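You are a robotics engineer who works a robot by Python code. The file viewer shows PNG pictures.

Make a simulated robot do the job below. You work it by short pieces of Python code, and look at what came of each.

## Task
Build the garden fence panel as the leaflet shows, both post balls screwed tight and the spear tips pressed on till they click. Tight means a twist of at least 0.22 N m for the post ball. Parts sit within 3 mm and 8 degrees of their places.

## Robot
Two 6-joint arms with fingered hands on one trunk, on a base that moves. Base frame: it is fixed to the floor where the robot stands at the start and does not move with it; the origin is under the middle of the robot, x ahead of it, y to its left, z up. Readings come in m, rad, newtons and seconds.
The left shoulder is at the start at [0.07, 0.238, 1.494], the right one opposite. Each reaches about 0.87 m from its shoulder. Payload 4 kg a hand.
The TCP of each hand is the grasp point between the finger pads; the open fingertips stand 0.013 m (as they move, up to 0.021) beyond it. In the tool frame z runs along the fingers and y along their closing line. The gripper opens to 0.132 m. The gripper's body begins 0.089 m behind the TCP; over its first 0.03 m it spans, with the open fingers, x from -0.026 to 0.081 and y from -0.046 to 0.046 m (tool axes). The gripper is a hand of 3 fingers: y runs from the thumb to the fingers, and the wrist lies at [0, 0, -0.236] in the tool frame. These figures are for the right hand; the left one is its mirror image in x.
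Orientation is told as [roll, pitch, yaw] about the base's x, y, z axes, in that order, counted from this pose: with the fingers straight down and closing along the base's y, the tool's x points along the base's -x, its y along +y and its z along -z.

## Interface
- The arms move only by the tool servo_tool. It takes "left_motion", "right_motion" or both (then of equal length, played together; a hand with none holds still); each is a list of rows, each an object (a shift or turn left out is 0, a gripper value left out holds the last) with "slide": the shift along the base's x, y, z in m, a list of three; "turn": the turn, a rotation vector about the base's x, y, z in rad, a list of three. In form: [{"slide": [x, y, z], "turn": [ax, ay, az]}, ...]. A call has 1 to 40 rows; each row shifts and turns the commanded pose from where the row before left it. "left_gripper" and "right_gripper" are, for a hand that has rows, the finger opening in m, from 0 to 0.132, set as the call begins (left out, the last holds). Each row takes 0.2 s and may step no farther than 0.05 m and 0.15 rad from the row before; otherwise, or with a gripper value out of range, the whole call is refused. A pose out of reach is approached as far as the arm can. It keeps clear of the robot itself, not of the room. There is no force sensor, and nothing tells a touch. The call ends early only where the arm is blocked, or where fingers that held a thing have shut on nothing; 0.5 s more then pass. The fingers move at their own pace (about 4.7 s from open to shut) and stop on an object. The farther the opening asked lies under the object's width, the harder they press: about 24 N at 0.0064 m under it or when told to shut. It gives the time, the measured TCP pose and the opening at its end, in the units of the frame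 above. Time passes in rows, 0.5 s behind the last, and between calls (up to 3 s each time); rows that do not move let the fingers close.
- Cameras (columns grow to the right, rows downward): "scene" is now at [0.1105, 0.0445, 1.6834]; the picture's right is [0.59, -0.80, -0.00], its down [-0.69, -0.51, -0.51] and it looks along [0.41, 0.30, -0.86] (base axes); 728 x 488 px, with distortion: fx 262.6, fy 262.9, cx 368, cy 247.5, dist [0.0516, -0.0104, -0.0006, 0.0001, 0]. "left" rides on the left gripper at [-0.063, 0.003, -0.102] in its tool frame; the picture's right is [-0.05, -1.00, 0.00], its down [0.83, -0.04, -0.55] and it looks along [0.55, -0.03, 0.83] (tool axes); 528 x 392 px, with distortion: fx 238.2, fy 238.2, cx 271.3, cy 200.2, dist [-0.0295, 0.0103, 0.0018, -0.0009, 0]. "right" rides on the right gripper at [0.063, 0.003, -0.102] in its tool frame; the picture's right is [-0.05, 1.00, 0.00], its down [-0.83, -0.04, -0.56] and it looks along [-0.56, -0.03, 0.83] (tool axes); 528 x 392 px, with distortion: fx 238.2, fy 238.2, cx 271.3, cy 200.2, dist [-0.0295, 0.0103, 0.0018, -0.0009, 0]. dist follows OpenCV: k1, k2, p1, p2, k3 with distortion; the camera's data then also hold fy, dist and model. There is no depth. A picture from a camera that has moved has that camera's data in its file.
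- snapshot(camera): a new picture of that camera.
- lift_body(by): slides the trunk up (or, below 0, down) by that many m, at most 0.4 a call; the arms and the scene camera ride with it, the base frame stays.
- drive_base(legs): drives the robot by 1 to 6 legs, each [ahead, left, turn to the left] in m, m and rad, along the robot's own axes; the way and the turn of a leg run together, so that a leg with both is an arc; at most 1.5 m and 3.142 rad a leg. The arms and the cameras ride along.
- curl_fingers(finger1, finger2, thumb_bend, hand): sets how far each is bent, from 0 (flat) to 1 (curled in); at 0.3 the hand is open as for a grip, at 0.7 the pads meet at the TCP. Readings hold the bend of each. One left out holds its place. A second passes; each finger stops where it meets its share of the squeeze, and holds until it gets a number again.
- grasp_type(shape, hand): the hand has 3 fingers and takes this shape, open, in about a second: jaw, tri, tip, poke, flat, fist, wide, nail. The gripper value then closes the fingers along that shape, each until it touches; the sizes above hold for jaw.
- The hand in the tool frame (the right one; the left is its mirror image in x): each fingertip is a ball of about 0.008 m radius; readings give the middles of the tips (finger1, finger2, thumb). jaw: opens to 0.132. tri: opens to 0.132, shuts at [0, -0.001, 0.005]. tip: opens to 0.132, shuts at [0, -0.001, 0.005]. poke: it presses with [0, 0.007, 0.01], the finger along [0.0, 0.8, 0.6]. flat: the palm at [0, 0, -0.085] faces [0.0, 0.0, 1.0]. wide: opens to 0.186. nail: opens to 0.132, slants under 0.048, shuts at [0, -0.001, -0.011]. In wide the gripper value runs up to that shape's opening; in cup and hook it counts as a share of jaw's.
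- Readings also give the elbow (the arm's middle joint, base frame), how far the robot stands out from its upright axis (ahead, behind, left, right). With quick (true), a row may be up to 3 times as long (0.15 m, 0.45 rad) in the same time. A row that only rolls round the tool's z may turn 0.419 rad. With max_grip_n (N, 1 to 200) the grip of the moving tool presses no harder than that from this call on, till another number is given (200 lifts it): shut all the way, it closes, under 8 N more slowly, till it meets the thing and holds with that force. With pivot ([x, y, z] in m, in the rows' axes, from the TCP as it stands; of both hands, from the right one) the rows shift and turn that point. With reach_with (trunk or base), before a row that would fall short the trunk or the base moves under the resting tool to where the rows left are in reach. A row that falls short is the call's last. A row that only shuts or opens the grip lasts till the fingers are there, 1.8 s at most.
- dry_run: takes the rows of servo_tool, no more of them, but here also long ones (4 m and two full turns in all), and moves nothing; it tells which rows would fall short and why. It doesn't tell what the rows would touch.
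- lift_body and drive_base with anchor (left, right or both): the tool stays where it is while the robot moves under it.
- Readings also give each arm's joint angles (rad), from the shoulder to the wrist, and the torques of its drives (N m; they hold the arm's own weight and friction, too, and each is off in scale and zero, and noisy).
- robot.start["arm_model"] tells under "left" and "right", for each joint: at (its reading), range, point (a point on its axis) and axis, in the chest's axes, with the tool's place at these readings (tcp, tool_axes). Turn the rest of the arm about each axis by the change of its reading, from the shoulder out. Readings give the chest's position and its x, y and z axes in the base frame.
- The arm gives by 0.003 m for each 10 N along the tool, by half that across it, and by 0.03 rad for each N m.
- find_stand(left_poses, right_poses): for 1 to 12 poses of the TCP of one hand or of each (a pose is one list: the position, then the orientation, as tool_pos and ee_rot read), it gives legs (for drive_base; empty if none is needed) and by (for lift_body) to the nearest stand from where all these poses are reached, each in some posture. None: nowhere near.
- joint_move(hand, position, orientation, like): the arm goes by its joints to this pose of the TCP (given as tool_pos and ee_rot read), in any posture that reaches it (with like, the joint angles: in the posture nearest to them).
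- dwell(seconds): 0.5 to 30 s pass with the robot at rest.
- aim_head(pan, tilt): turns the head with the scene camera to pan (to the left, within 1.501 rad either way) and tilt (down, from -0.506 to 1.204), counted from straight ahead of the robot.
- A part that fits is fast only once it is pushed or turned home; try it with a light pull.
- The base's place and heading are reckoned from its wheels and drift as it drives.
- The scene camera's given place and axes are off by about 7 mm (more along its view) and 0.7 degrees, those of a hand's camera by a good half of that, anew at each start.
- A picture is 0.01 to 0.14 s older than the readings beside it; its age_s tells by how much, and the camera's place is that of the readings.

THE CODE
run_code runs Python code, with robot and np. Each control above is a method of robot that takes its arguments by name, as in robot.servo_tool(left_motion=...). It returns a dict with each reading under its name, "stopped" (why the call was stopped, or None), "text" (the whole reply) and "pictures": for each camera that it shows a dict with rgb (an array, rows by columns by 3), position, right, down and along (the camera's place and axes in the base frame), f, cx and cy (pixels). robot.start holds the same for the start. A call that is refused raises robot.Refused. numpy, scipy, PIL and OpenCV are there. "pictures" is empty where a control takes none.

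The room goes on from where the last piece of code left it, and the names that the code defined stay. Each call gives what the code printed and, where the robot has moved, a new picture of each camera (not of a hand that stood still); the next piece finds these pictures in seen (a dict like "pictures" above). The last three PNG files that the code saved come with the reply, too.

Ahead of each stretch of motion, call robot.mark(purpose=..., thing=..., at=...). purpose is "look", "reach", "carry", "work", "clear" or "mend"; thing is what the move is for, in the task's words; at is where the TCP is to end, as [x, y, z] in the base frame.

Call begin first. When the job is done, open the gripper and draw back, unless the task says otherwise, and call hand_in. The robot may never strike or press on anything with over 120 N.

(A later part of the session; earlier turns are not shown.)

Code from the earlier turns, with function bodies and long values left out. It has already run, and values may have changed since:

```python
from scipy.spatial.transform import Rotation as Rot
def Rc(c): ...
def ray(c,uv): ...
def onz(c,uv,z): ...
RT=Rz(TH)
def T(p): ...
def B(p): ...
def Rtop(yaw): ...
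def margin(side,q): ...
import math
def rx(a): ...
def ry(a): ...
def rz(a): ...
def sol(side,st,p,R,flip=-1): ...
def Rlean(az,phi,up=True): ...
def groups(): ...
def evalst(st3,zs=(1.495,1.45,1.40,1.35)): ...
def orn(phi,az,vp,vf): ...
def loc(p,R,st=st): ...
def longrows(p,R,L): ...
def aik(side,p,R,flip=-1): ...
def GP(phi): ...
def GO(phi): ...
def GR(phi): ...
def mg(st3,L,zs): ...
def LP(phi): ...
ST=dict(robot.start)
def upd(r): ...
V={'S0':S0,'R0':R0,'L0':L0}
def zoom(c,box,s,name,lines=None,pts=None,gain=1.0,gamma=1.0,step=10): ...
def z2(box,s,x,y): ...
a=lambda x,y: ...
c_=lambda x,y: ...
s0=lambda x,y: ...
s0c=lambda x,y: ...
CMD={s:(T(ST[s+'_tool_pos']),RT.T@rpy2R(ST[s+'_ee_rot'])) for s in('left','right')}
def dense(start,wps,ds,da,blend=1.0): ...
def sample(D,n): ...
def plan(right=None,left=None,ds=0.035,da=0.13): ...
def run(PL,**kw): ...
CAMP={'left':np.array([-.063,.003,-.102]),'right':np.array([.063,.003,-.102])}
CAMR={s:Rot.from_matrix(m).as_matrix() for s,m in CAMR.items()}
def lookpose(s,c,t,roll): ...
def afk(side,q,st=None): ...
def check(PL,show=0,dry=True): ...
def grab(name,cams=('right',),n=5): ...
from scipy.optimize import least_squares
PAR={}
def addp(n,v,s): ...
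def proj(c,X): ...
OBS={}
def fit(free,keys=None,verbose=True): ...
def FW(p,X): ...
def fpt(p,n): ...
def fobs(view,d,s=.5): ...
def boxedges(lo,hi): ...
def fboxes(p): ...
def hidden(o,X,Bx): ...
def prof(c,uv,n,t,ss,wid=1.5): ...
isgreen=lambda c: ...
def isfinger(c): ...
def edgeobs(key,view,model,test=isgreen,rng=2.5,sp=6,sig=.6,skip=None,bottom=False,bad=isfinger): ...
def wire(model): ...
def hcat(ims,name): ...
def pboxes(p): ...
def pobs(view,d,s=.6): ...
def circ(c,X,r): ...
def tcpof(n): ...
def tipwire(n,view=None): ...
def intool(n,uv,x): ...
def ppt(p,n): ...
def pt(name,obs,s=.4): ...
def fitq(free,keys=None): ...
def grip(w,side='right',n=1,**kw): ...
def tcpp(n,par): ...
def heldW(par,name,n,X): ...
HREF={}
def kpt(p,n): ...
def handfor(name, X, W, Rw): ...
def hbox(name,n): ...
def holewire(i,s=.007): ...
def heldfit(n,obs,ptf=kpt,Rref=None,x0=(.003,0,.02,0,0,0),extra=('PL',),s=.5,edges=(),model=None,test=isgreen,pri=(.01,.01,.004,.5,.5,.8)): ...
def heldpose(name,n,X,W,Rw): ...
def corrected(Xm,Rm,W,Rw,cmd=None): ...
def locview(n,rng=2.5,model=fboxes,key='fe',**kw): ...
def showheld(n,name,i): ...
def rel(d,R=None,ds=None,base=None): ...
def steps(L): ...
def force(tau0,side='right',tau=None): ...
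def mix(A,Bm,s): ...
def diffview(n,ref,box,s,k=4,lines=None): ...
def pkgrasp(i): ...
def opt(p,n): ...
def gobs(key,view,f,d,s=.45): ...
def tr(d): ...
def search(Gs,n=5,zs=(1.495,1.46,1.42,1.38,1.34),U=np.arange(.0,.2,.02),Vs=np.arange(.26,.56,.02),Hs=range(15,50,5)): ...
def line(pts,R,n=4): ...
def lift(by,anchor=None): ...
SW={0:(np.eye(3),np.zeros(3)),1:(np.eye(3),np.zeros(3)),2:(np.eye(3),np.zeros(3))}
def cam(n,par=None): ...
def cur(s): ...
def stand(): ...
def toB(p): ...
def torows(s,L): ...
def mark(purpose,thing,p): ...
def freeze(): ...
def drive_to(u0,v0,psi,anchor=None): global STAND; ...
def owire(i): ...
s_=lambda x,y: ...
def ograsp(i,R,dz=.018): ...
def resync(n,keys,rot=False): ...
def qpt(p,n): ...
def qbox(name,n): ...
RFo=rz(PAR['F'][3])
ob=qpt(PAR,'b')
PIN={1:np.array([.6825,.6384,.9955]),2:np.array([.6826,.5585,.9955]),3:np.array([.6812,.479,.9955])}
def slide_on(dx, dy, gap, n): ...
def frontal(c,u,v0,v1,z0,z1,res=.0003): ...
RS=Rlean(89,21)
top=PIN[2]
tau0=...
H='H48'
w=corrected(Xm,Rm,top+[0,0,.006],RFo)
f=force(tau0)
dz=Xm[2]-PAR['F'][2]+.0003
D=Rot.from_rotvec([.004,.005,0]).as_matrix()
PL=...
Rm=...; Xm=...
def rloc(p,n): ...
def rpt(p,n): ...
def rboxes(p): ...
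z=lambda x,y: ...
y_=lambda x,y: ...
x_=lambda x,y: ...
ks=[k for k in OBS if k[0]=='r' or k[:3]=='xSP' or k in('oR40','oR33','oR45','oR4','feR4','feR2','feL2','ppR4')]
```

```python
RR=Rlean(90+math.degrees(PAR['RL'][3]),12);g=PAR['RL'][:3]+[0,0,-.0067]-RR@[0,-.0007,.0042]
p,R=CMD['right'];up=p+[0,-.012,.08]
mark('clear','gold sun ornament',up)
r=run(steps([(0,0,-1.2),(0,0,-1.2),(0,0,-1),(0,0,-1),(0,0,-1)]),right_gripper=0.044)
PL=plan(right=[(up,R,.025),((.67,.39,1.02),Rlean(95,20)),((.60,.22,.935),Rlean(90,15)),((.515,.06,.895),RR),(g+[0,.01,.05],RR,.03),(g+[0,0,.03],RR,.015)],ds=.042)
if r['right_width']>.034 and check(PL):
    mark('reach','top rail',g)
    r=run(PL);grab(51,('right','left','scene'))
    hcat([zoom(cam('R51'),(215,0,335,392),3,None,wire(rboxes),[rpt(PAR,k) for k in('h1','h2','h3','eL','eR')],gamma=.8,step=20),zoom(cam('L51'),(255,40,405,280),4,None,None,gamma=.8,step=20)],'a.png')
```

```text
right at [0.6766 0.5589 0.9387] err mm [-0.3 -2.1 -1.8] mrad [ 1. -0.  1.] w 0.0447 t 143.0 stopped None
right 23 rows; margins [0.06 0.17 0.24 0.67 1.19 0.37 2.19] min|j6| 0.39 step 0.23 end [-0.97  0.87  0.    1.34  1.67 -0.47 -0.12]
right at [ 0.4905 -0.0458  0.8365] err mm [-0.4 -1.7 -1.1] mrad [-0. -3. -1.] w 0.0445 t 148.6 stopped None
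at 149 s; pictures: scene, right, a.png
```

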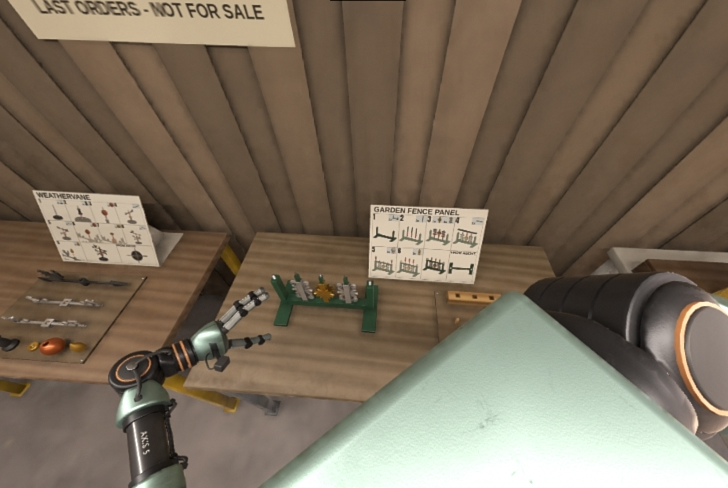

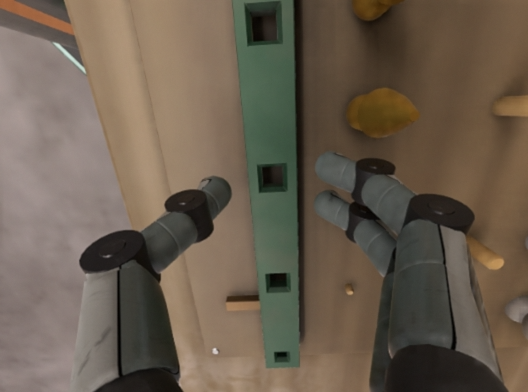

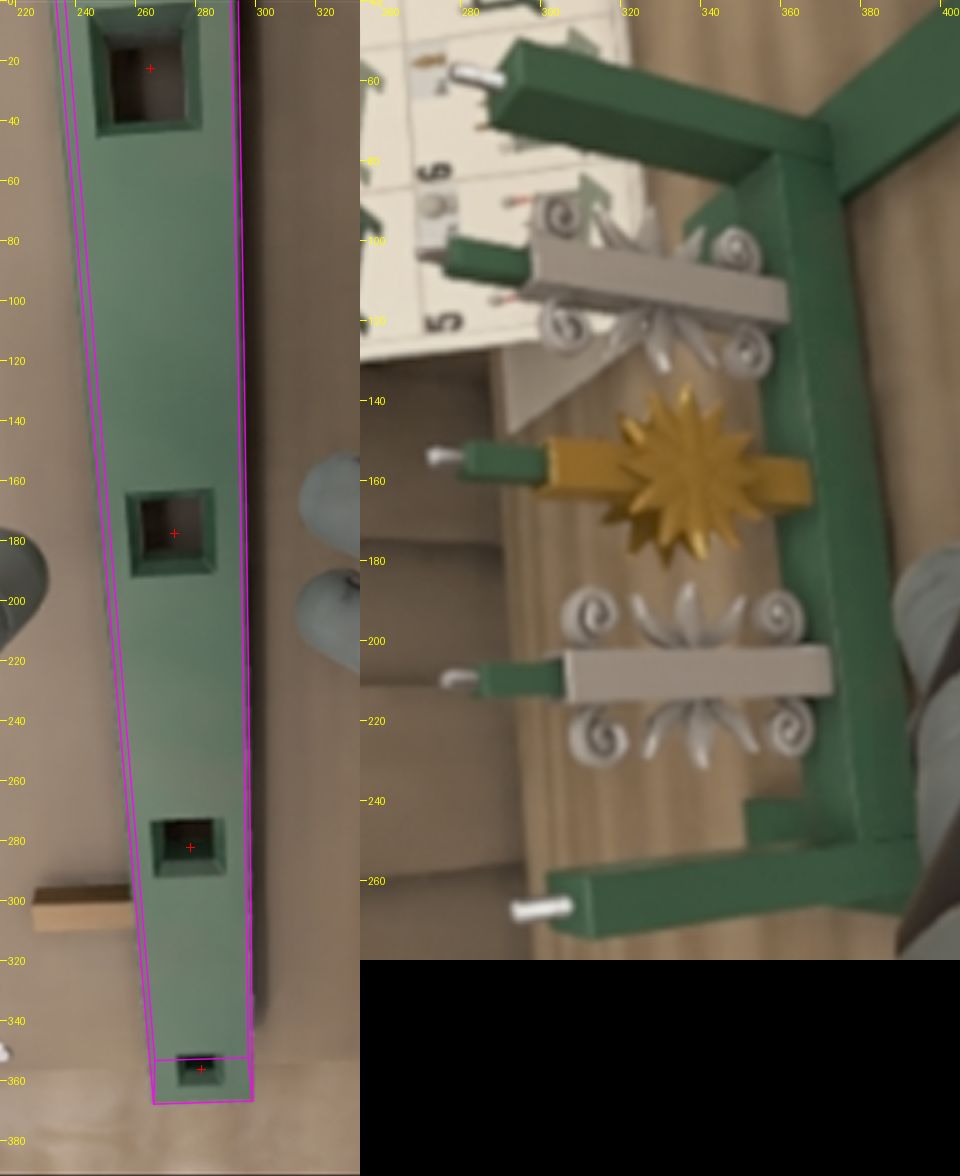

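```python
CMD['right']=(CMD['right'][0]+[0.0002,-.0015,-.001],CMD['right'][1])
r=run(plan(right=[(g,RR)],ds=.009),right_gripper=0.04)
r=grip(0.0,max_grip_n=20);grab(52)
if .022<r['right_width']<.032:
    mark('carry','top rail',(.6827,.559,.965))
    r=run(plan(right=[rel((0,0.0,.025))],ds=.008));grab(53,('right',));print(ST['right_fingertips'])
    hcat([zoom(cam('R53'),bx,6,None,gamma=.8,gain=1.3) for bx in((225,0,305,60),(240,165,310,225),(250,280,315,392))],'a.png')
```

```text
right at [ 0.4899 -0.0439  0.8074] err mm [-1.   0.2 -0.2] mrad [-0. -3. -1.] w 0.0386 t 150.0 stopped None
right at [ 0.4898 -0.0442  0.807 ] err mm [-1.1 -0.1 -0.6] mrad [-0. -3. -1.] w 0.0251 t 151.4 stopped None
[[0.012, 0.0201, 0.0043], [-0.012, 0.0211, 0.0047], [0.0, -0.0205, 0.004]]
right at [ 0.4899 -0.0436  0.8326] err mm [-1.   0.5 -0. ] mrad [-0. -3. -1.] w 0.0251 t 152.7 stopped None
[[0.012, 0.0201, 0.0043], [-0.012, 0.0211, 0.0047], [0.0, -0.0205, 0.004]]
at 153 s; pictures: scene, right, a.png
```

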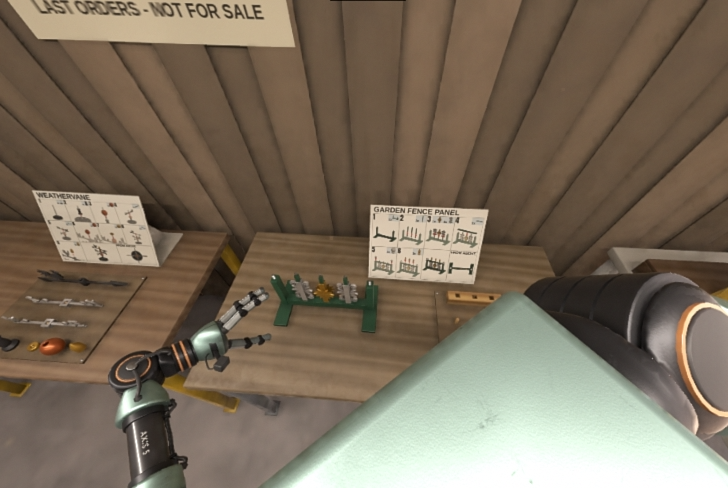

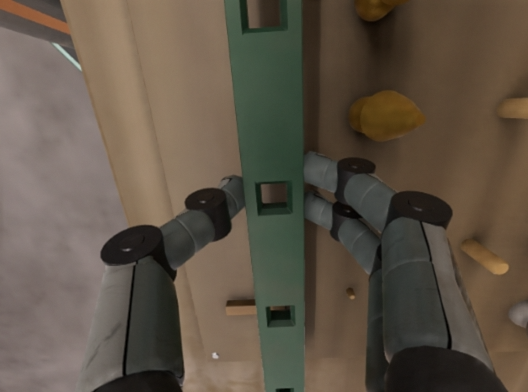

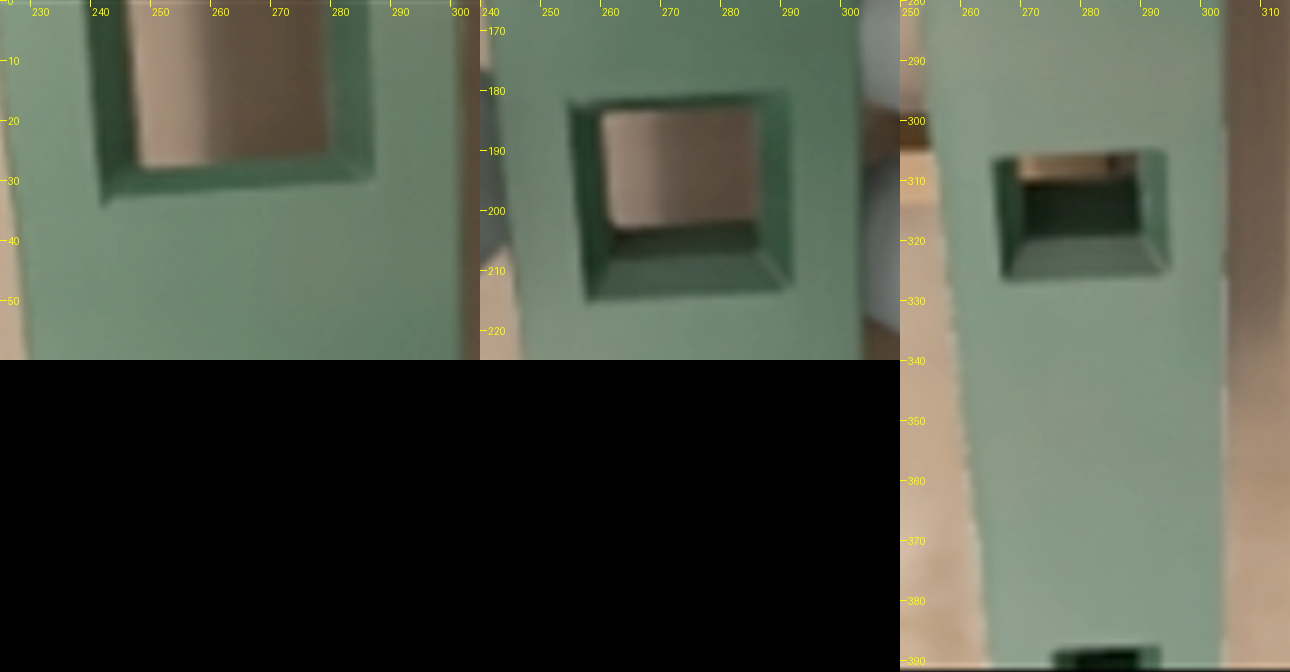

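```python
addp('RH',[.0087,.0063],.002)
def rl2(p,n):
    if len(n)==4 and n[0] in'he':
        s=p['RH'][0 if n[0]=='h' else 1];return np.array(rloc(p,n[:2]))+[s*(1 if n[2]=='+' else -1),s*(1 if n[3]=='+' else -1),0]
    return rloc(p,n)
def rbox(name,n):
    def m(p):
        L,w,t=p['RLd'];Q=heldW(p,name,'R'+str(n),np.vstack([np.zeros(3),np.eye(3)]));return np.array([[[-w,-L,-t],[w,L,0]]]),(Q[1:]-Q[0]).T,Q[0]
    return m
z=lambda x,y:z2((225,0),6,x,y);y_=lambda x,y:z2((240,165),6,x-480,y);x_=lambda x,y:z2((250,280),6,x-900,y)
R53={'h1--':z(102,207),'h2-+':y_(567,101),'h2++':y_(789,89),'h2+-':y_(796,290),'h2--':y_(586,304),'h3-+':x_(991,157),'h3++':x_(1166,149),'h3+-':x_(1171,274),'h3--':x_(1003,283),'eR-+':x_(1052,651),'eR++':x_(1161,645)}
heldfit(53,{'R':R53},ptf=rl2,Rref=RR,x0=(0,0,.003,0,0,-.015),extra=('RH',),pri=(.01,.01,.001,.1,.1,.1),edges='R',model=rbox)
H='H53';rb=rloc(PAR,'b');top=np.r_[PAR['F'][:2],.9955]
PL=plan(right=[handfor(H,rb,(.492,.03,.85),RFo),handfor(H,rb,(.505,.16,.875),RFo),handfor(H,rb,(.60,.34,.975),RFo),handfor(H,rb,(.65,.49,1.025),RFo),handfor(H,rb,top+[-.003,-.012,.024],RFo),handfor(H,rb,top+[0,0,.010],RFo)+(.012,)],ds=.033)
if check(PL):
    r=run(PL);grab(54,('right','left','scene'),8);print(ST['right_fingertips']);tau0=np.array(ST['right_joint torques'])
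    for c in'RL':locview(c+'54',skip=(lambda uv:215<uv[0]<315) if c=='R' else (lambda uv:uv[0]<290))
    heldpose(H,54,rb,top,RFo)
    W_=wire(rbox(H,54));TP=[PIN[1],PIN[2],PIN[3],FW(PAR,fpt(PAR,'sL')),FW(PAR,fpt(PAR,'sR'))]
    hcat([zoom(cam('R54'),(215,0,335,392),3,None,W_,TP,gamma=.8,step=20),zoom(cam('L54'),(225,25,325,300),4,None,W_,TP,gamma=.8,step=20),zoom(cam('S54'),(255,255,385,300),5,None,W_,gamma=.8,step=20)],'a.png')
```

```text
H53 [ 0.0007 -0.002   0.0022  0.0071  0.0205 -0.0091] +- [ 0.1  0.1  0.2  2.4 16.7  1.2]
RH [0.009  0.0069] +- [0.1 0.2]
{'H53R': (11, 0.17), 'heR53': (4, 0.53)}
right 23 rows; margins [0.14 0.11 0.44 0.53 1.31 0.25 2.12] min|j6| 0.44 step 0.25 end [ 0.46 -0.1   0.    1.28  0.05 -1.6   0.72]
right at [0.6819 0.5598 1.0162] err mm [-0.2 -1.3 -0.5] mrad [ 1.  1. -2.] w 0.0252 t 158.3 stopped None
[[0.012, 0.0201, 0.0043], [-0.012, 0.0211, 0.0047], [0.0, -0.0205, 0.004]]
offset mm [ 0.  -1.3  9.6] rot deg [ 0.1  0.  -0.1]
at 158 s; pictures: scene, right, a.png
```

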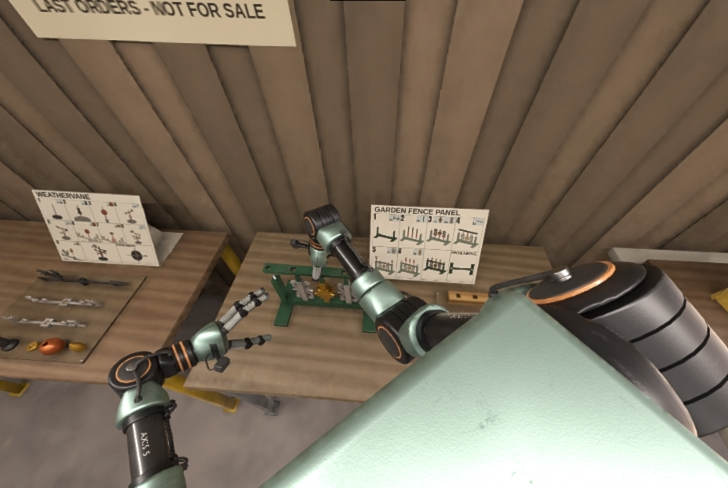

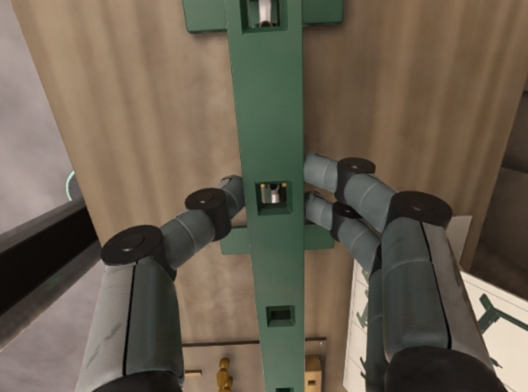

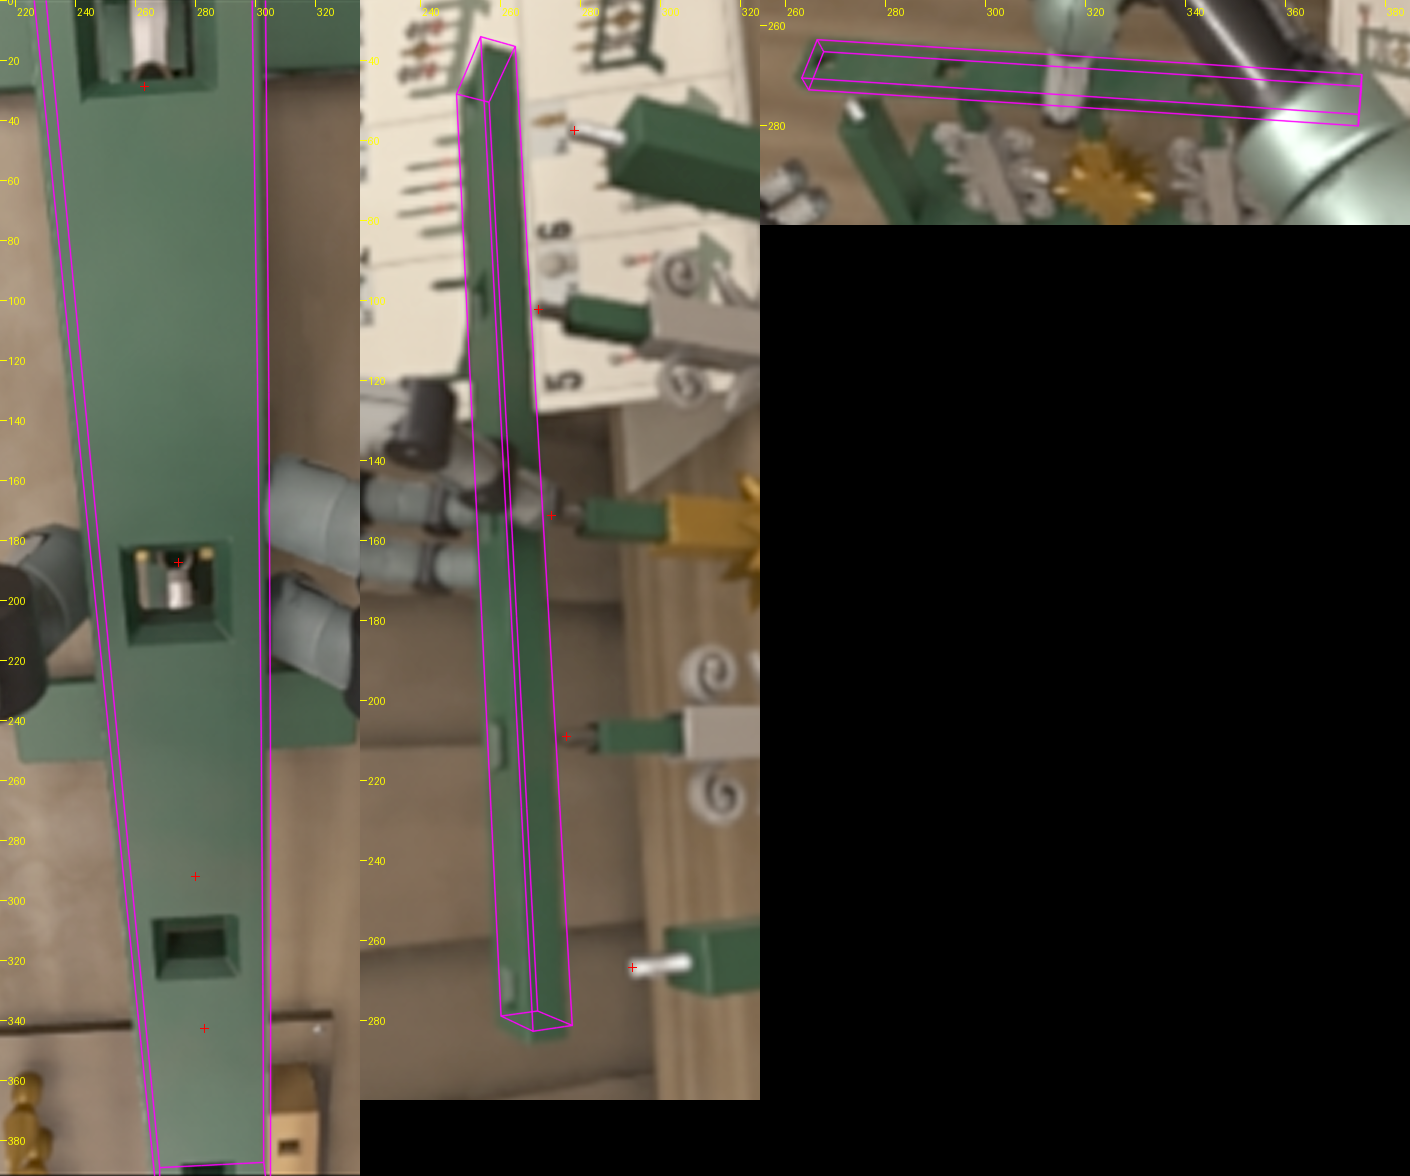

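```python
def rholes(name,n,dz=0):
    return [heldW(PAR,name,'R'+str(n),[np.array(rl2(PAR,h_+k))-[0,0,dz] for k in('++','+-','--','-+','++')]) for h_ in('eL','h1','h2','h3','eR')]
W_=wire(rbox(H,54))+rholes(H,54)
hcat([zoom(cam('R54'),(235,0,295,40),8,None,rholes(H,54),TP,gamma=.6,gain=1.3),zoom(cam('R54'),(250,175,300,220),10,None,rholes(H,54),TP,gamma=.6,gain=1.3)],'a.png')
hcat([zoom(cam('L54'),(240,28,295,112),7,None,None,gamma=.7,gain=1.2),zoom(cam('L54'),(240,28,295,112),7,None,W_,TP,gamma=.7,gain=1.2),zoom(cam('L54'),(250,200,305,290),7,None,None,gamma=.7,gain=1.4),zoom(cam('L54'),(250,200,305,290),7,None,W_,TP,gamma=.7,gain=1.4)],'b.png')
```

```text
at 158 s; pictures: a.png, b.png
```

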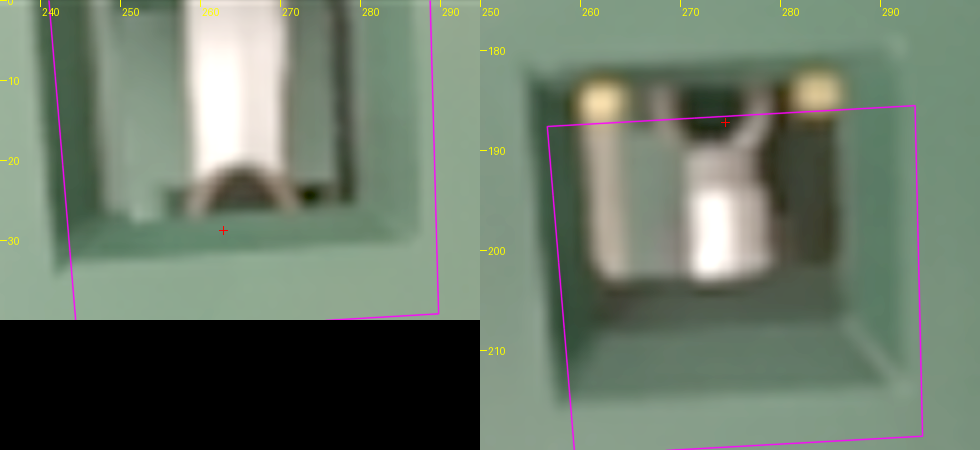

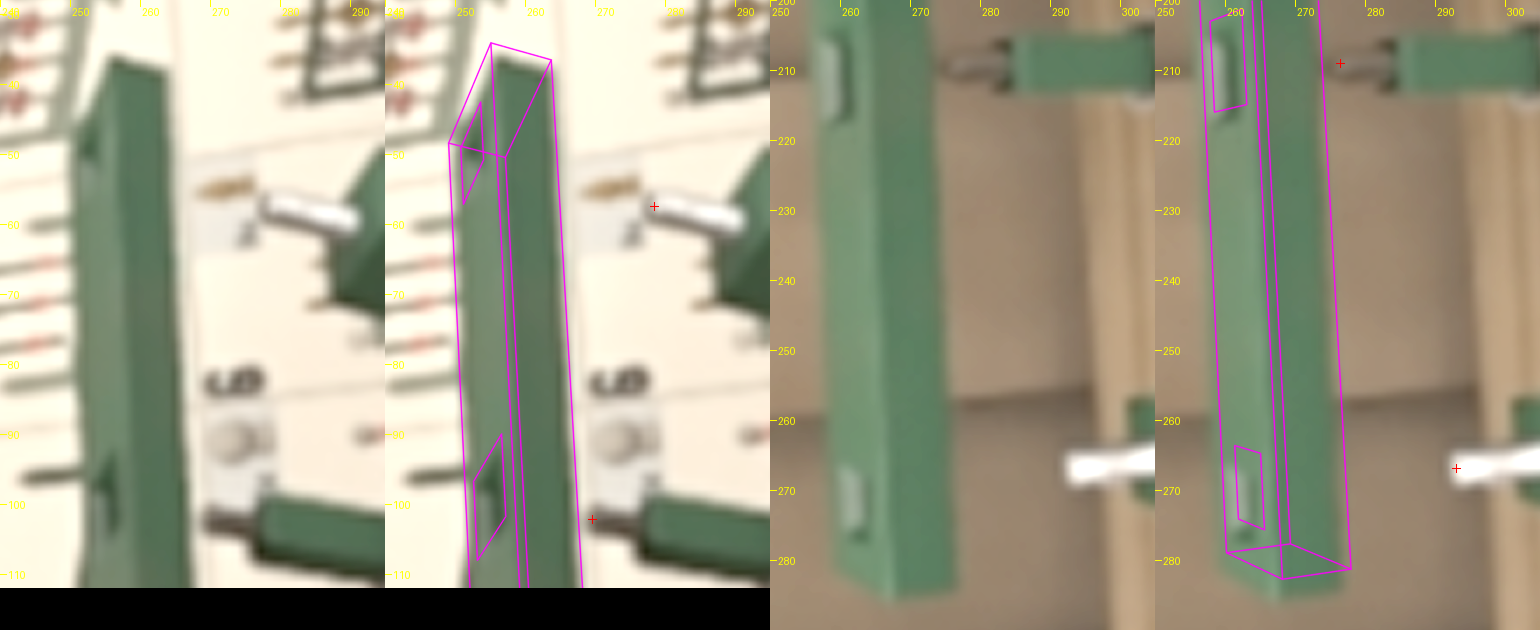

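```python
out=[]
for n,c in V.items():
    if c['cam']=='right' and 'tcp' in c:
        E,t=SW[c['stand']];p,R=c['tcp'];pc=E@T(c['position'])+t;Rcam=E@RT.T@Rc(c)
        out.append((n,np.round(((pc-p)@R-CAMP['right'])*1e3,1).tolist(),np.round(Rot.from_matrix(R.T@Rcam@CAMR['right'].T).as_rotvec()*1e3).tolist()))
for o in out[::3]+out[-3:]:print(o)
```

```text
('R1', [0.4, 0.5, 0.5], [-1.0, 2.0, 1.0])
('R4', [-0.6, -0.8, 0.5], [-1.0, 2.0, 3.0])
('R7', [-1.9, 0.8, 1.0], [3.0, 0.0, 0.0])
('R10', [0.0, -0.5, 1.2], [1.0, 4.0, 0.0])
('R13', [-0.0, -1.0, 0.5], [-0.0, -0.0, 1.0])
('R16', [-0.1, 0.4, -0.1], [2.0, 0.0, 2.0])
('R19', [-1.3, -1.3, -0.2], [3.0, -1.0, 1.0])
('R22', [1.0, 0.1, 0.8], [3.0, 1.0, 1.0])
('R25', [-0.5, 0.6, 0.8], [5.0, 1.0, 0.0])
('R28', [0.0, 0.2, 2.8], [2.0, 2.0, -1.0])
('R31', [0.8, -0.1, 1.0], [1.0, -0.0, 1.0])
('R34', [-0.6, 0.2, 0.1], [2.0, 2.0, 1.0])
('R37', [-0.6, 0.2, 2.0], [1.0, 1.0, 2.0])
('R40', [-1.2, 0.2, 1.0], [4.0, 1.0, 3.0])
('R43', [0.1, 1.0, 1.4], [1.0, 2.0, 2.0])
('R46', [1.3, -0.9, 2.2], [2.0, -0.0, -1.0])
('R49', [0.8, -0.5, 0.1], [2.0, 2.0, 1.0])
('R52', [0.6, -0.4, 1.6], [3.0, 2.0, 1.0])
('R52', [0.6, -0.4, 1.6], [3.0, 2.0, 1.0])
('R53', [-1.0, 0.4, 1.0], [2.0, 2.0, 0.0])
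('R54', [1.8, -0.4, 2.0], [3.0, -0.0, 0.0])
at 158 s; pictures: none, as the robot has not moved
```

```python
MP=CAMP['right']+np.mean([o[1] for o in out],0)*1e-3;MR=Rot.from_rotvec(np.mean([o[2] for o in out],0)*1e-3).as_matrix()@CAMR['right'];print(MP)
def tie(c):
    E,t=SW[c['stand']];R=Rot.from_matrix(E@RT.T@Rc(c)@MR.T).as_matrix();c.setdefault('read',c['tcp']);c['tcp']=(E@T(c['position'])+t-R@MP,R)
for c in V.values():
    if c['cam']=='right' and 'tcp' in c: tie(c)
_grab=grab
def grab(name,cams=('right',),n=5):
    _grab(name,cams,n)
    if 'right' in cams: tie(V['R'+str(name)])
locview('R54',skip=lambda uv:215<uv[0]<315)
addp('H54',PAR['H53'],[.01,.01,.002,.1,.1,.1]);HREF['H54']=RR;H='H54'
z=lambda x,y:z2((240,28),7,x,y);y_=lambda x,y:z2((250,200),7,x-770,y)
hf=lambda p,k:heldW(p,'H54','R54',[rl2(p,k)])[0]
gobs('h','R54',hf,R53)
gobs('h','L54',hf,{'t--':z(110,56),'b--':z(168,70),'t-+':y_(887,601),'b-+':y_(961,590),'t++':y_(832,570)})
for it in range(2):
    edgeobs('he','L54',rbox(H,54),rng=2);edgeobs('he','R54',rbox(H,54),rng=2,sp=4)
    ks=[k for k in('hR54','hL54','heL54','heR54','feR54','feL54') if k in OBS];fit(['H54','RLd','noise'],ks,2*it)
Xm,Rm=heldpose(H,54,rloc(PAR,'b'),top,RFo)
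print('pins vs frame holes mm',(onz(cam('R54'),(273.3,184.5),.9955)-top)*1e3,(onz(cam('R54'),(265.5,28),.9955)-FW(PAR,fpt(PAR,'h1')))*1e3)
```

```text
[ 0.063   0.003  -0.1011]
H54 [ 0.0002 -0.001   0.0032  0.0121  0.0179 -0.0104] +- [ 0.1  0.2  0.2  1.6 12.5  1. ]
RLd [0.1741 0.0146 0.0135] +- [0.4 0.1 0.6]
nL54 [ 0.0004 -0.0001  0.0002 -0.0005 -0.0011  0.0003] +- [0.3 0.3 0.3 0.8 1.  0.9]
nR54 [ 0.0003  0.0002  0.0004  0.0007 -0.0002 -0.0002] +- [0.4 0.3 0.4 1.1 1.1 1.1]
{'hR54': (11, 0.39), 'hL54': (5, 0.28), 'heL54': (9, 0.21), 'heR54': (7, 0.45), 'feR54': (4, 0.25), 'feL54': (52, 0.19)}
offset mm [-0.7  2.  10.2] rot deg [ 0.3 -0.1 -0.1]
pins vs frame holes mm [-0.6325  1.426   0.    ] [  0.009    0.2607 169.4117]
at 158 s; pictures: none, as the robot has not moved
```

```python
w=corrected(Xm,Rm,top+[-.0002,.0003,0],RFo)
r=run({'right':[rel((0,0,d*1e-3),base=w) for d in(8,3,-3,-9,-14,-18,-22,-26)]});f=force(tau0);print(f)
grab(55,('right','left'));print(ST['right_fingertips'])
locview('L55',skip=lambda uv:uv[0]<315)
Xm,Rm=heldpose(H,55,rloc(PAR,'b'),top,RFo)
zoom(cam('L55'),(250,25,350,300),4,'a.png',None,gamma=.8,step=20)
```

```text
right at [0.6824 0.5583 0.9805] err mm [-0.2 -1.2  0.1] mrad [-0.  2.  1.] w 0.0252 t 160.2 stopped None
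[-0.5 -0.2  0.9]
[[0.012, 0.0201, 0.0043], [-0.012, 0.0211, 0.0047], [0.0, -0.0205, 0.004]]
offset mm [ -0.4  -1.1 -24.7] rot deg [-0.2  0.1  0. ]
at 160 s; pictures: scene, right, a.png
```

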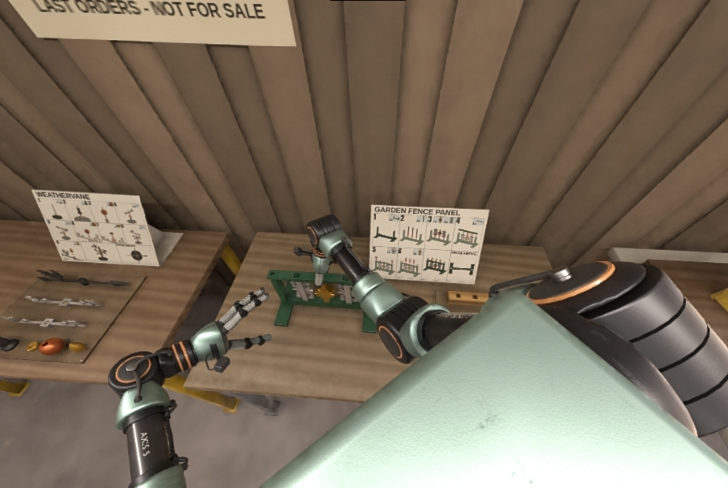

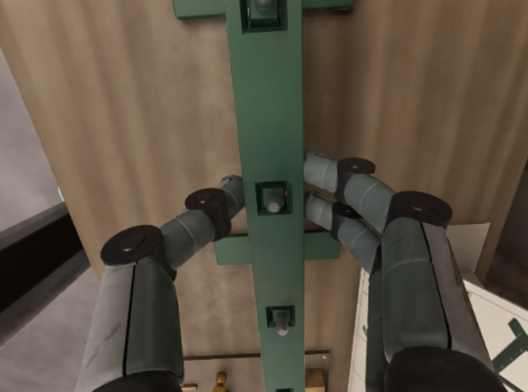

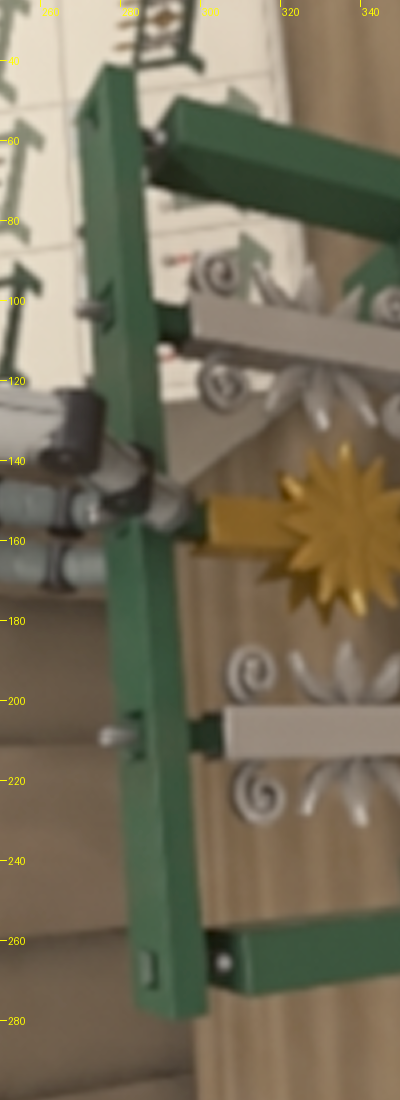

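```python
r=run(steps([(0,.5,-4),(0,.5,-9),(0,.5,-13),(0,.5,-16),(0,.5,-18.5)]));f=force(tau0);print(f)
grab(56,('right','left'));print(ST['right_fingertips'])
locview('L56',skip=lambda uv:uv[0]<315)
Xm,Rm=heldpose(H,56,rloc(PAR,'b'),FW(PAR,[0,0,PAR['Fd'][4]]),RFo)
zoom(cam('L56'),(250,25,350,300),4,'a.png',None,gamma=.8,step=20)
hcat([zoom(cam('R40'),(310,245,365,365),6,None,gamma=.7),zoom(cam('R33'),(310,320,365,392),7,None,gamma=.7),zoom(cam('R31'),(285,350,335,392),7,None,gamma=.7),zoom(cam('R4'),(32,45,72,85),9,None,gamma=1)],'b.png')
```

```text
right at [0.6827 0.5603 0.9645] err mm [0.1 0.3 2.6] mrad [ 0. -1. -2.] w 0.025 t 161.4 stopped None
[-1.2 -1.3  7.4]
[[0.012, 0.0201, 0.0043], [-0.012, 0.0211, 0.0047], [0.0, -0.0205, 0.004]]
offset mm [-0.7  0.3  0.4] rot deg [ 0.  -0.1 -0.1]
at 161 s; pictures: scene, right, a.png, b.png
```

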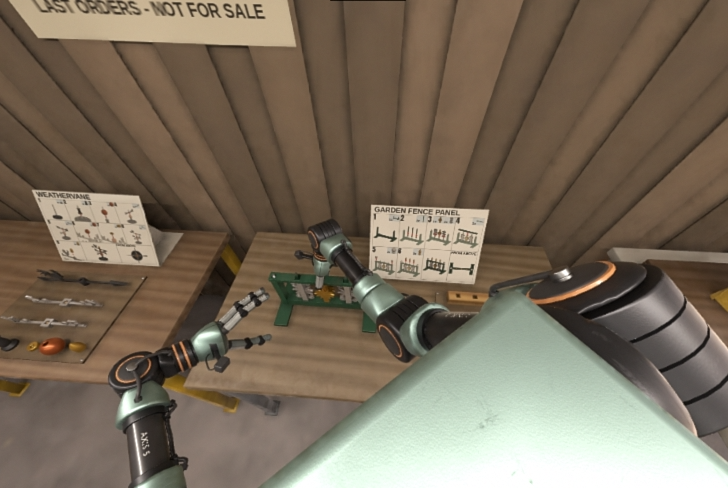

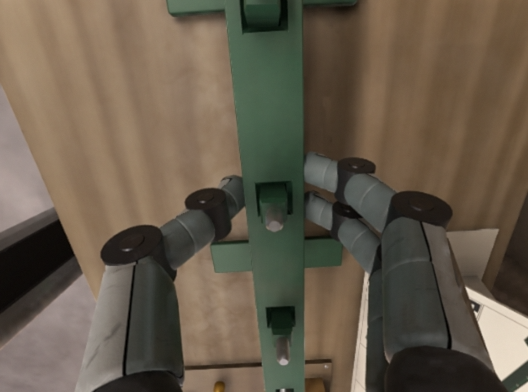

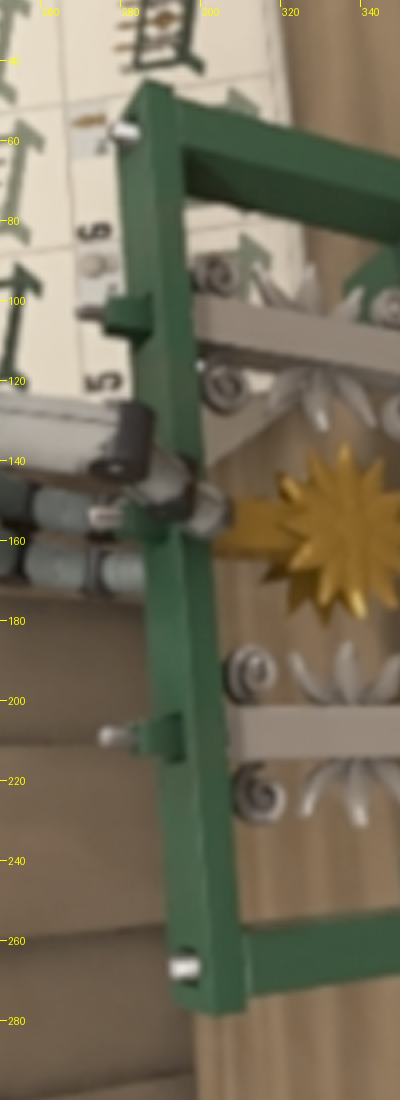

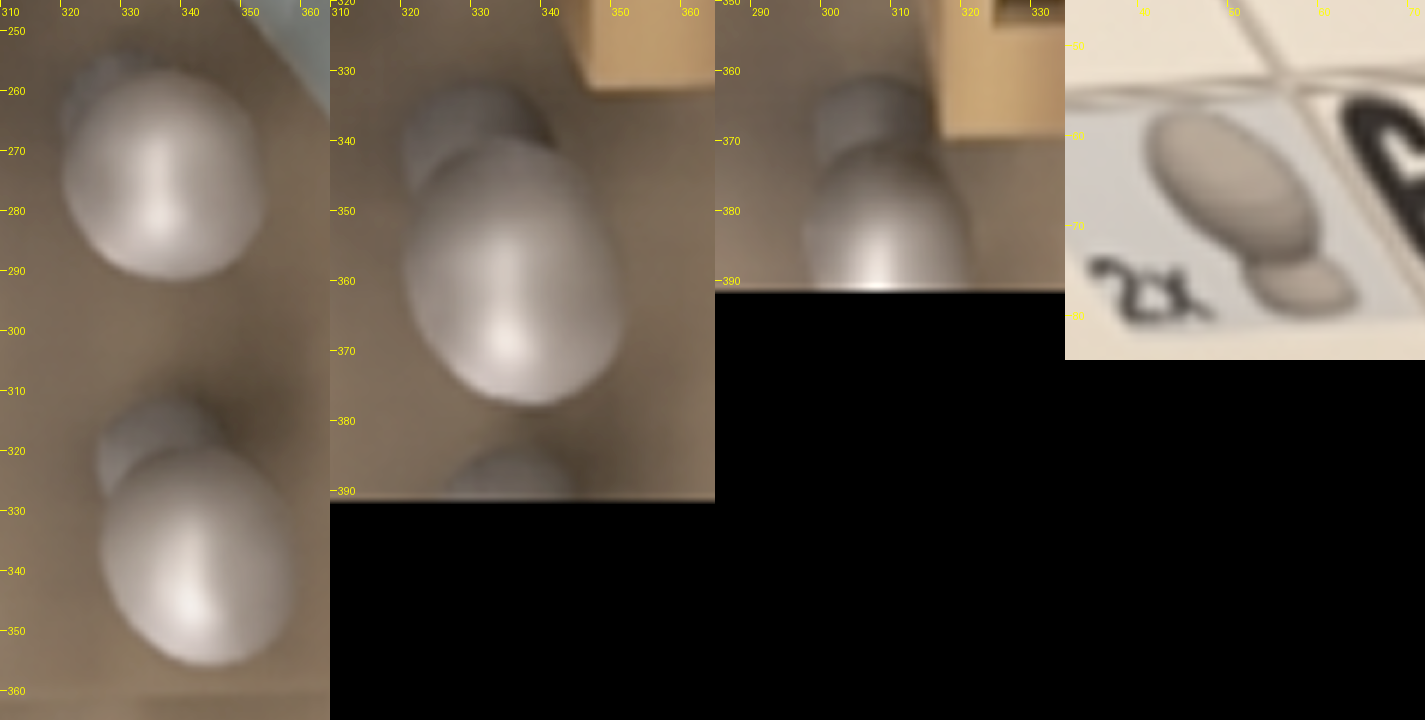

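```python
o1=[('R40',z2((310,245),6,*p)) for p in[(168,71),(172,282),(62,178),(267,178)]]+[('R33',z2((310,320),7,p[0]-330,p[1])) for p in[(505,136),(528,406),(403,262),(628,290)]]+[('R7',z2((420,200),5,144,270))]+[('R5',z2((440,195),5,p[0]-540,p[1])) for p in[(740,280),(610,193),(640,359)]]
o2=[('R40',z2((310,245),6,*p)) for p in[(190,446),(208,666),(100,540),(297,565)]]+[('R7',z2((420,200),5,*p)) for p in[(330,158),(358,301),(254,220),(435,240)]]+[('R4',z2((455,180),5,p[0]-840,p[1])) for p in[(1000,48),(1005,186),(912,115),(1092,120)]]+[('R16',z2((440,195),5,p[0]-980,p[1])) for p in[(1118,167),(1145,334),(1233,260)]]
rays=[[ray(cam(v),uv) for v,uv in o] for o in(o1,o2)]
def f(x): return np.array([np.linalg.norm(np.cross(np.r_[x[2*i:2*i+2],x[4]]-o,d))-x[5] for i in(0,1) for o,d in rays[i]])*1e3
s=least_squares(f,[.7,-.11,.7,-.19,.82,.018]);print(s.x,np.round(s.fun,1));BALL={1:np.r_[s.x[:2],s.x[4]],2:np.r_[s.x[2:4],s.x[4]]};BR=s.x[5]
print([onz(cam('R40'),z2((310,245),6,*p),.789)-BALL[2] for p in[(160,393),(95,460)]],[onz(cam('R33'),z2((310,320),7,p[0]-330,p[1]),.789)-BALL[1] for p in[(478,85),(403,150)]])
R0_=Rlean(90,0)
def best(L,zs=(1.495,1.45,1.4,1.35,1.3,1.25),st=None): return mg(st or stand()[:3],L,zs)
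pk={i:[(BALL[i]+[0,0,z],R0_) for z in(.002,.04)] for i in(1,2)}
pl={k:[(FW(PAR,fpt(PAR,'s'+k))+[0,0,z],R0_) for z in(.025,.055)] for k in'LR'}
print('here',[best(pk[i]) for i in(1,2)],[best(pl[k]) for k in'LR'])
zs=(1.495,1.46,1.42,1.38,1.34)
for nm,Gs in [('B2->R',[pk[2]+pl['R']]),('B2->R + B1',[pk[2]+pl['R']+pk[1]]),('B1->L',[pl['L'],pk[1]]),('B1->R',[pk[1]+pl['R']])]:
    print(nm);search(Gs,3,zs,np.arange(.08,.32,.02),np.arange(.1,.5,.03),range(10,60,5))
```

```text
[ 0.6999 -0.1112  0.7045 -0.1832  0.8164  0.0172] [-0.1  0.6  0.1 -0.1  0.7  0.6 -0.6  0.4 -0.1 -0.5 -0.5  0.4  0.1 -0.  -0.  -0.4  0.1  0.6  0.  -0.5  0.3 -0.4 -0.7 -0.1  0.2 -0.   0. ]
[array([ 0.0003,  0.0141, -0.0274]), array([-0.0129,  0.0005, -0.0274])] [array([ 0.0013,  0.0113, -0.0274]), array([-0.012 , -0.0004, -0.0274])]
here [(0.08, 1.4), (-0.04, 1.4)] [(-0.14, 1.25), (0.12, 1.495)]
B2->R
    0.25 [ 0.08  0.1  50.  ] [(0.25, 1.46)]
    0.24 [ 0.12  0.1  50.  ] [(0.24, 1.495)]
    0.24 [ 0.12  0.1  55.  ] [(0.24, 1.495)]
B2->R + B1
    0.25 [ 0.08  0.1  50.  ] [(0.25, 1.46)]
    0.24 [ 0.12  0.1  50.  ] [(0.24, 1.495)]
    0.24 [ 0.12  0.1  55.  ] [(0.24, 1.495)]
B1->L
    0.16 [ 0.18  0.28 55.  ] [(0.17, 1.38), (0.16, 1.495)]
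    0.14 [ 0.16  0.31 50.  ] [(0.17, 1.38), (0.14, 1.46)]
    0.12 [ 0.14  0.31 50.  ] [(0.14, 1.34), (0.12, 1.46)]
B1->R
    0.29 [ 0.1  0.1 50. ] [(0.29, 1.495)]
    0.27 [ 0.1  0.1 55. ] [(0.27, 1.495)]
    0.26 [ 0.1   0.13 50.  ] [(0.26, 1.495)]
at 161 s; pictures: none, as the robot has not moved
```

```python
sL,sR=FW(PAR,fpt(PAR,'sL')),FW(PAR,fpt(PAR,'sR'));print(sL,sR)
pathB=line([BALL[2]+[0,0,.045],BALL[2]+[0,0,.003],BALL[2]+[0,0,.05],(.68,-.05,.885),(.68,.15,.90),(.68,.31,1.0),sR+[0,0,.05],sR+[0,0,.02]],R0_)+pk[1]
print('B');search([pathB],5,(1.495,),np.arange(.06,.22,.02),np.arange(.04,.26,.02),range(35,60,5))
for phi in(0,10):
    R=Rlean(90,phi)
    sp=[(PAR['SP%d'%i]*[1,1,0]+[0,0,z],R) for i in(1,3) for z in(.81,.87)]+[(PIN[i]*[1,1,0]+[0,0,z],R) for i in(1,3) for z in(1.0,1.04)]
    print('C',phi);search([pl['L']+sp],4,(1.495,1.46),np.arange(.04,.22,.015),np.arange(.36,.56,.015),range(26,56,3))
```

```text
[0.685  0.7187 0.9753] [0.6804 0.3993 0.9753]
B
    0.27 [ 0.12  0.06 55.  ] [(0.27, 1.495)]
    0.26 [ 0.14  0.04 55.  ] [(0.26, 1.495)]
    0.25 [ 0.12  0.08 55.  ] [(0.25, 1.495)]
    0.25 [ 0.14  0.06 55.  ] [(0.25, 1.495)]
    0.24 [ 0.12  0.08 50.  ] [(0.24, 1.495)]
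C 0
    0.14 [ 0.1   0.45 41.  ] [(0.14, 1.495)]
    0.14 [ 0.1    0.465 41.   ] [(0.14, 1.495)]
    0.13 [ 0.085  0.45  44.   ] [(0.13, 1.495)]
    0.13 [ 0.1    0.465 38.   ] [(0.13, 1.495)]
C 10
    0.11 [ 0.115  0.435 41.   ] [(0.11, 1.495)]
    0.1 [ 0.1    0.465 35.   ] [(0.1, 1.46)]
    0.1 [ 0.1   0.48 35.  ] [(0.1, 1.46)]
    0.1 [ 0.13   0.435 41.   ] [(0.1, 1.495)]
at 161 s; pictures: none, as the robot has not moved
```

```python
p,R=CMD['right'];up=p+[0,-.012,.055]
mark('clear','top rail',up)
r=run(steps([(0,0,1),(0,0,2),(0,0,2),(0,0,2)]),right_gripper=0.054)
PL=plan(right=[(up,R,.022),((.685,.38,1.015),Rlean(90,8)),((.68,.20,.93),Rlean(82,0))],ds=.042)
if r['right_width']>.042 and check(PL):
    mark('reach','post ball',BALL[2]+[0,0,.004])
    r=run(PL);grab(57,('right','left'))
    r=drive_to(.128,.11,48.7);grab(58,('right','left','scene'))
    hcat([zoom(cam('R58'),(100,60,440,392),2.5,None,None,[ppt(PAR,'b%d'%i) for i in(1,2,3)]+[PAR[k] for k in('SP1','SP2','SP3','scrBL')],gamma=.8,step=20),zoom(cam('L58'),(240,100,440,392),2.8,None,wire(fboxes),gamma=.8,step=20)],'a.png')
```

```text
right at [0.681  0.561  0.9632] err mm [-1.6  1.  -0.7] mrad [-2. -1. -1.] w 0.0525 t 162.6 stopped None
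right 13 rows; margins [0.98 0.12 0.52 0.83 2.21 0.27 2.19] min|j6| 1.41 step 0.1 end [-0.17  0.66  0.    1.59  0.65 -1.41  0.82]
right at [0.678  0.2003 0.9315] err mm [-2.   0.3  1.5] mrad [ 0. -5.  2.] w 0.0527 t 166.3 stopped None
drive [-0.1382 -0.1648] 0.18758096942740787 None [ 0.135  0.112 48.438  1.494] 168.5
left [0.4439 0.4931 1.0869]
right [0.7067 0.0841 0.9297]
at 168 s; pictures: scene, right, left, a.png
```

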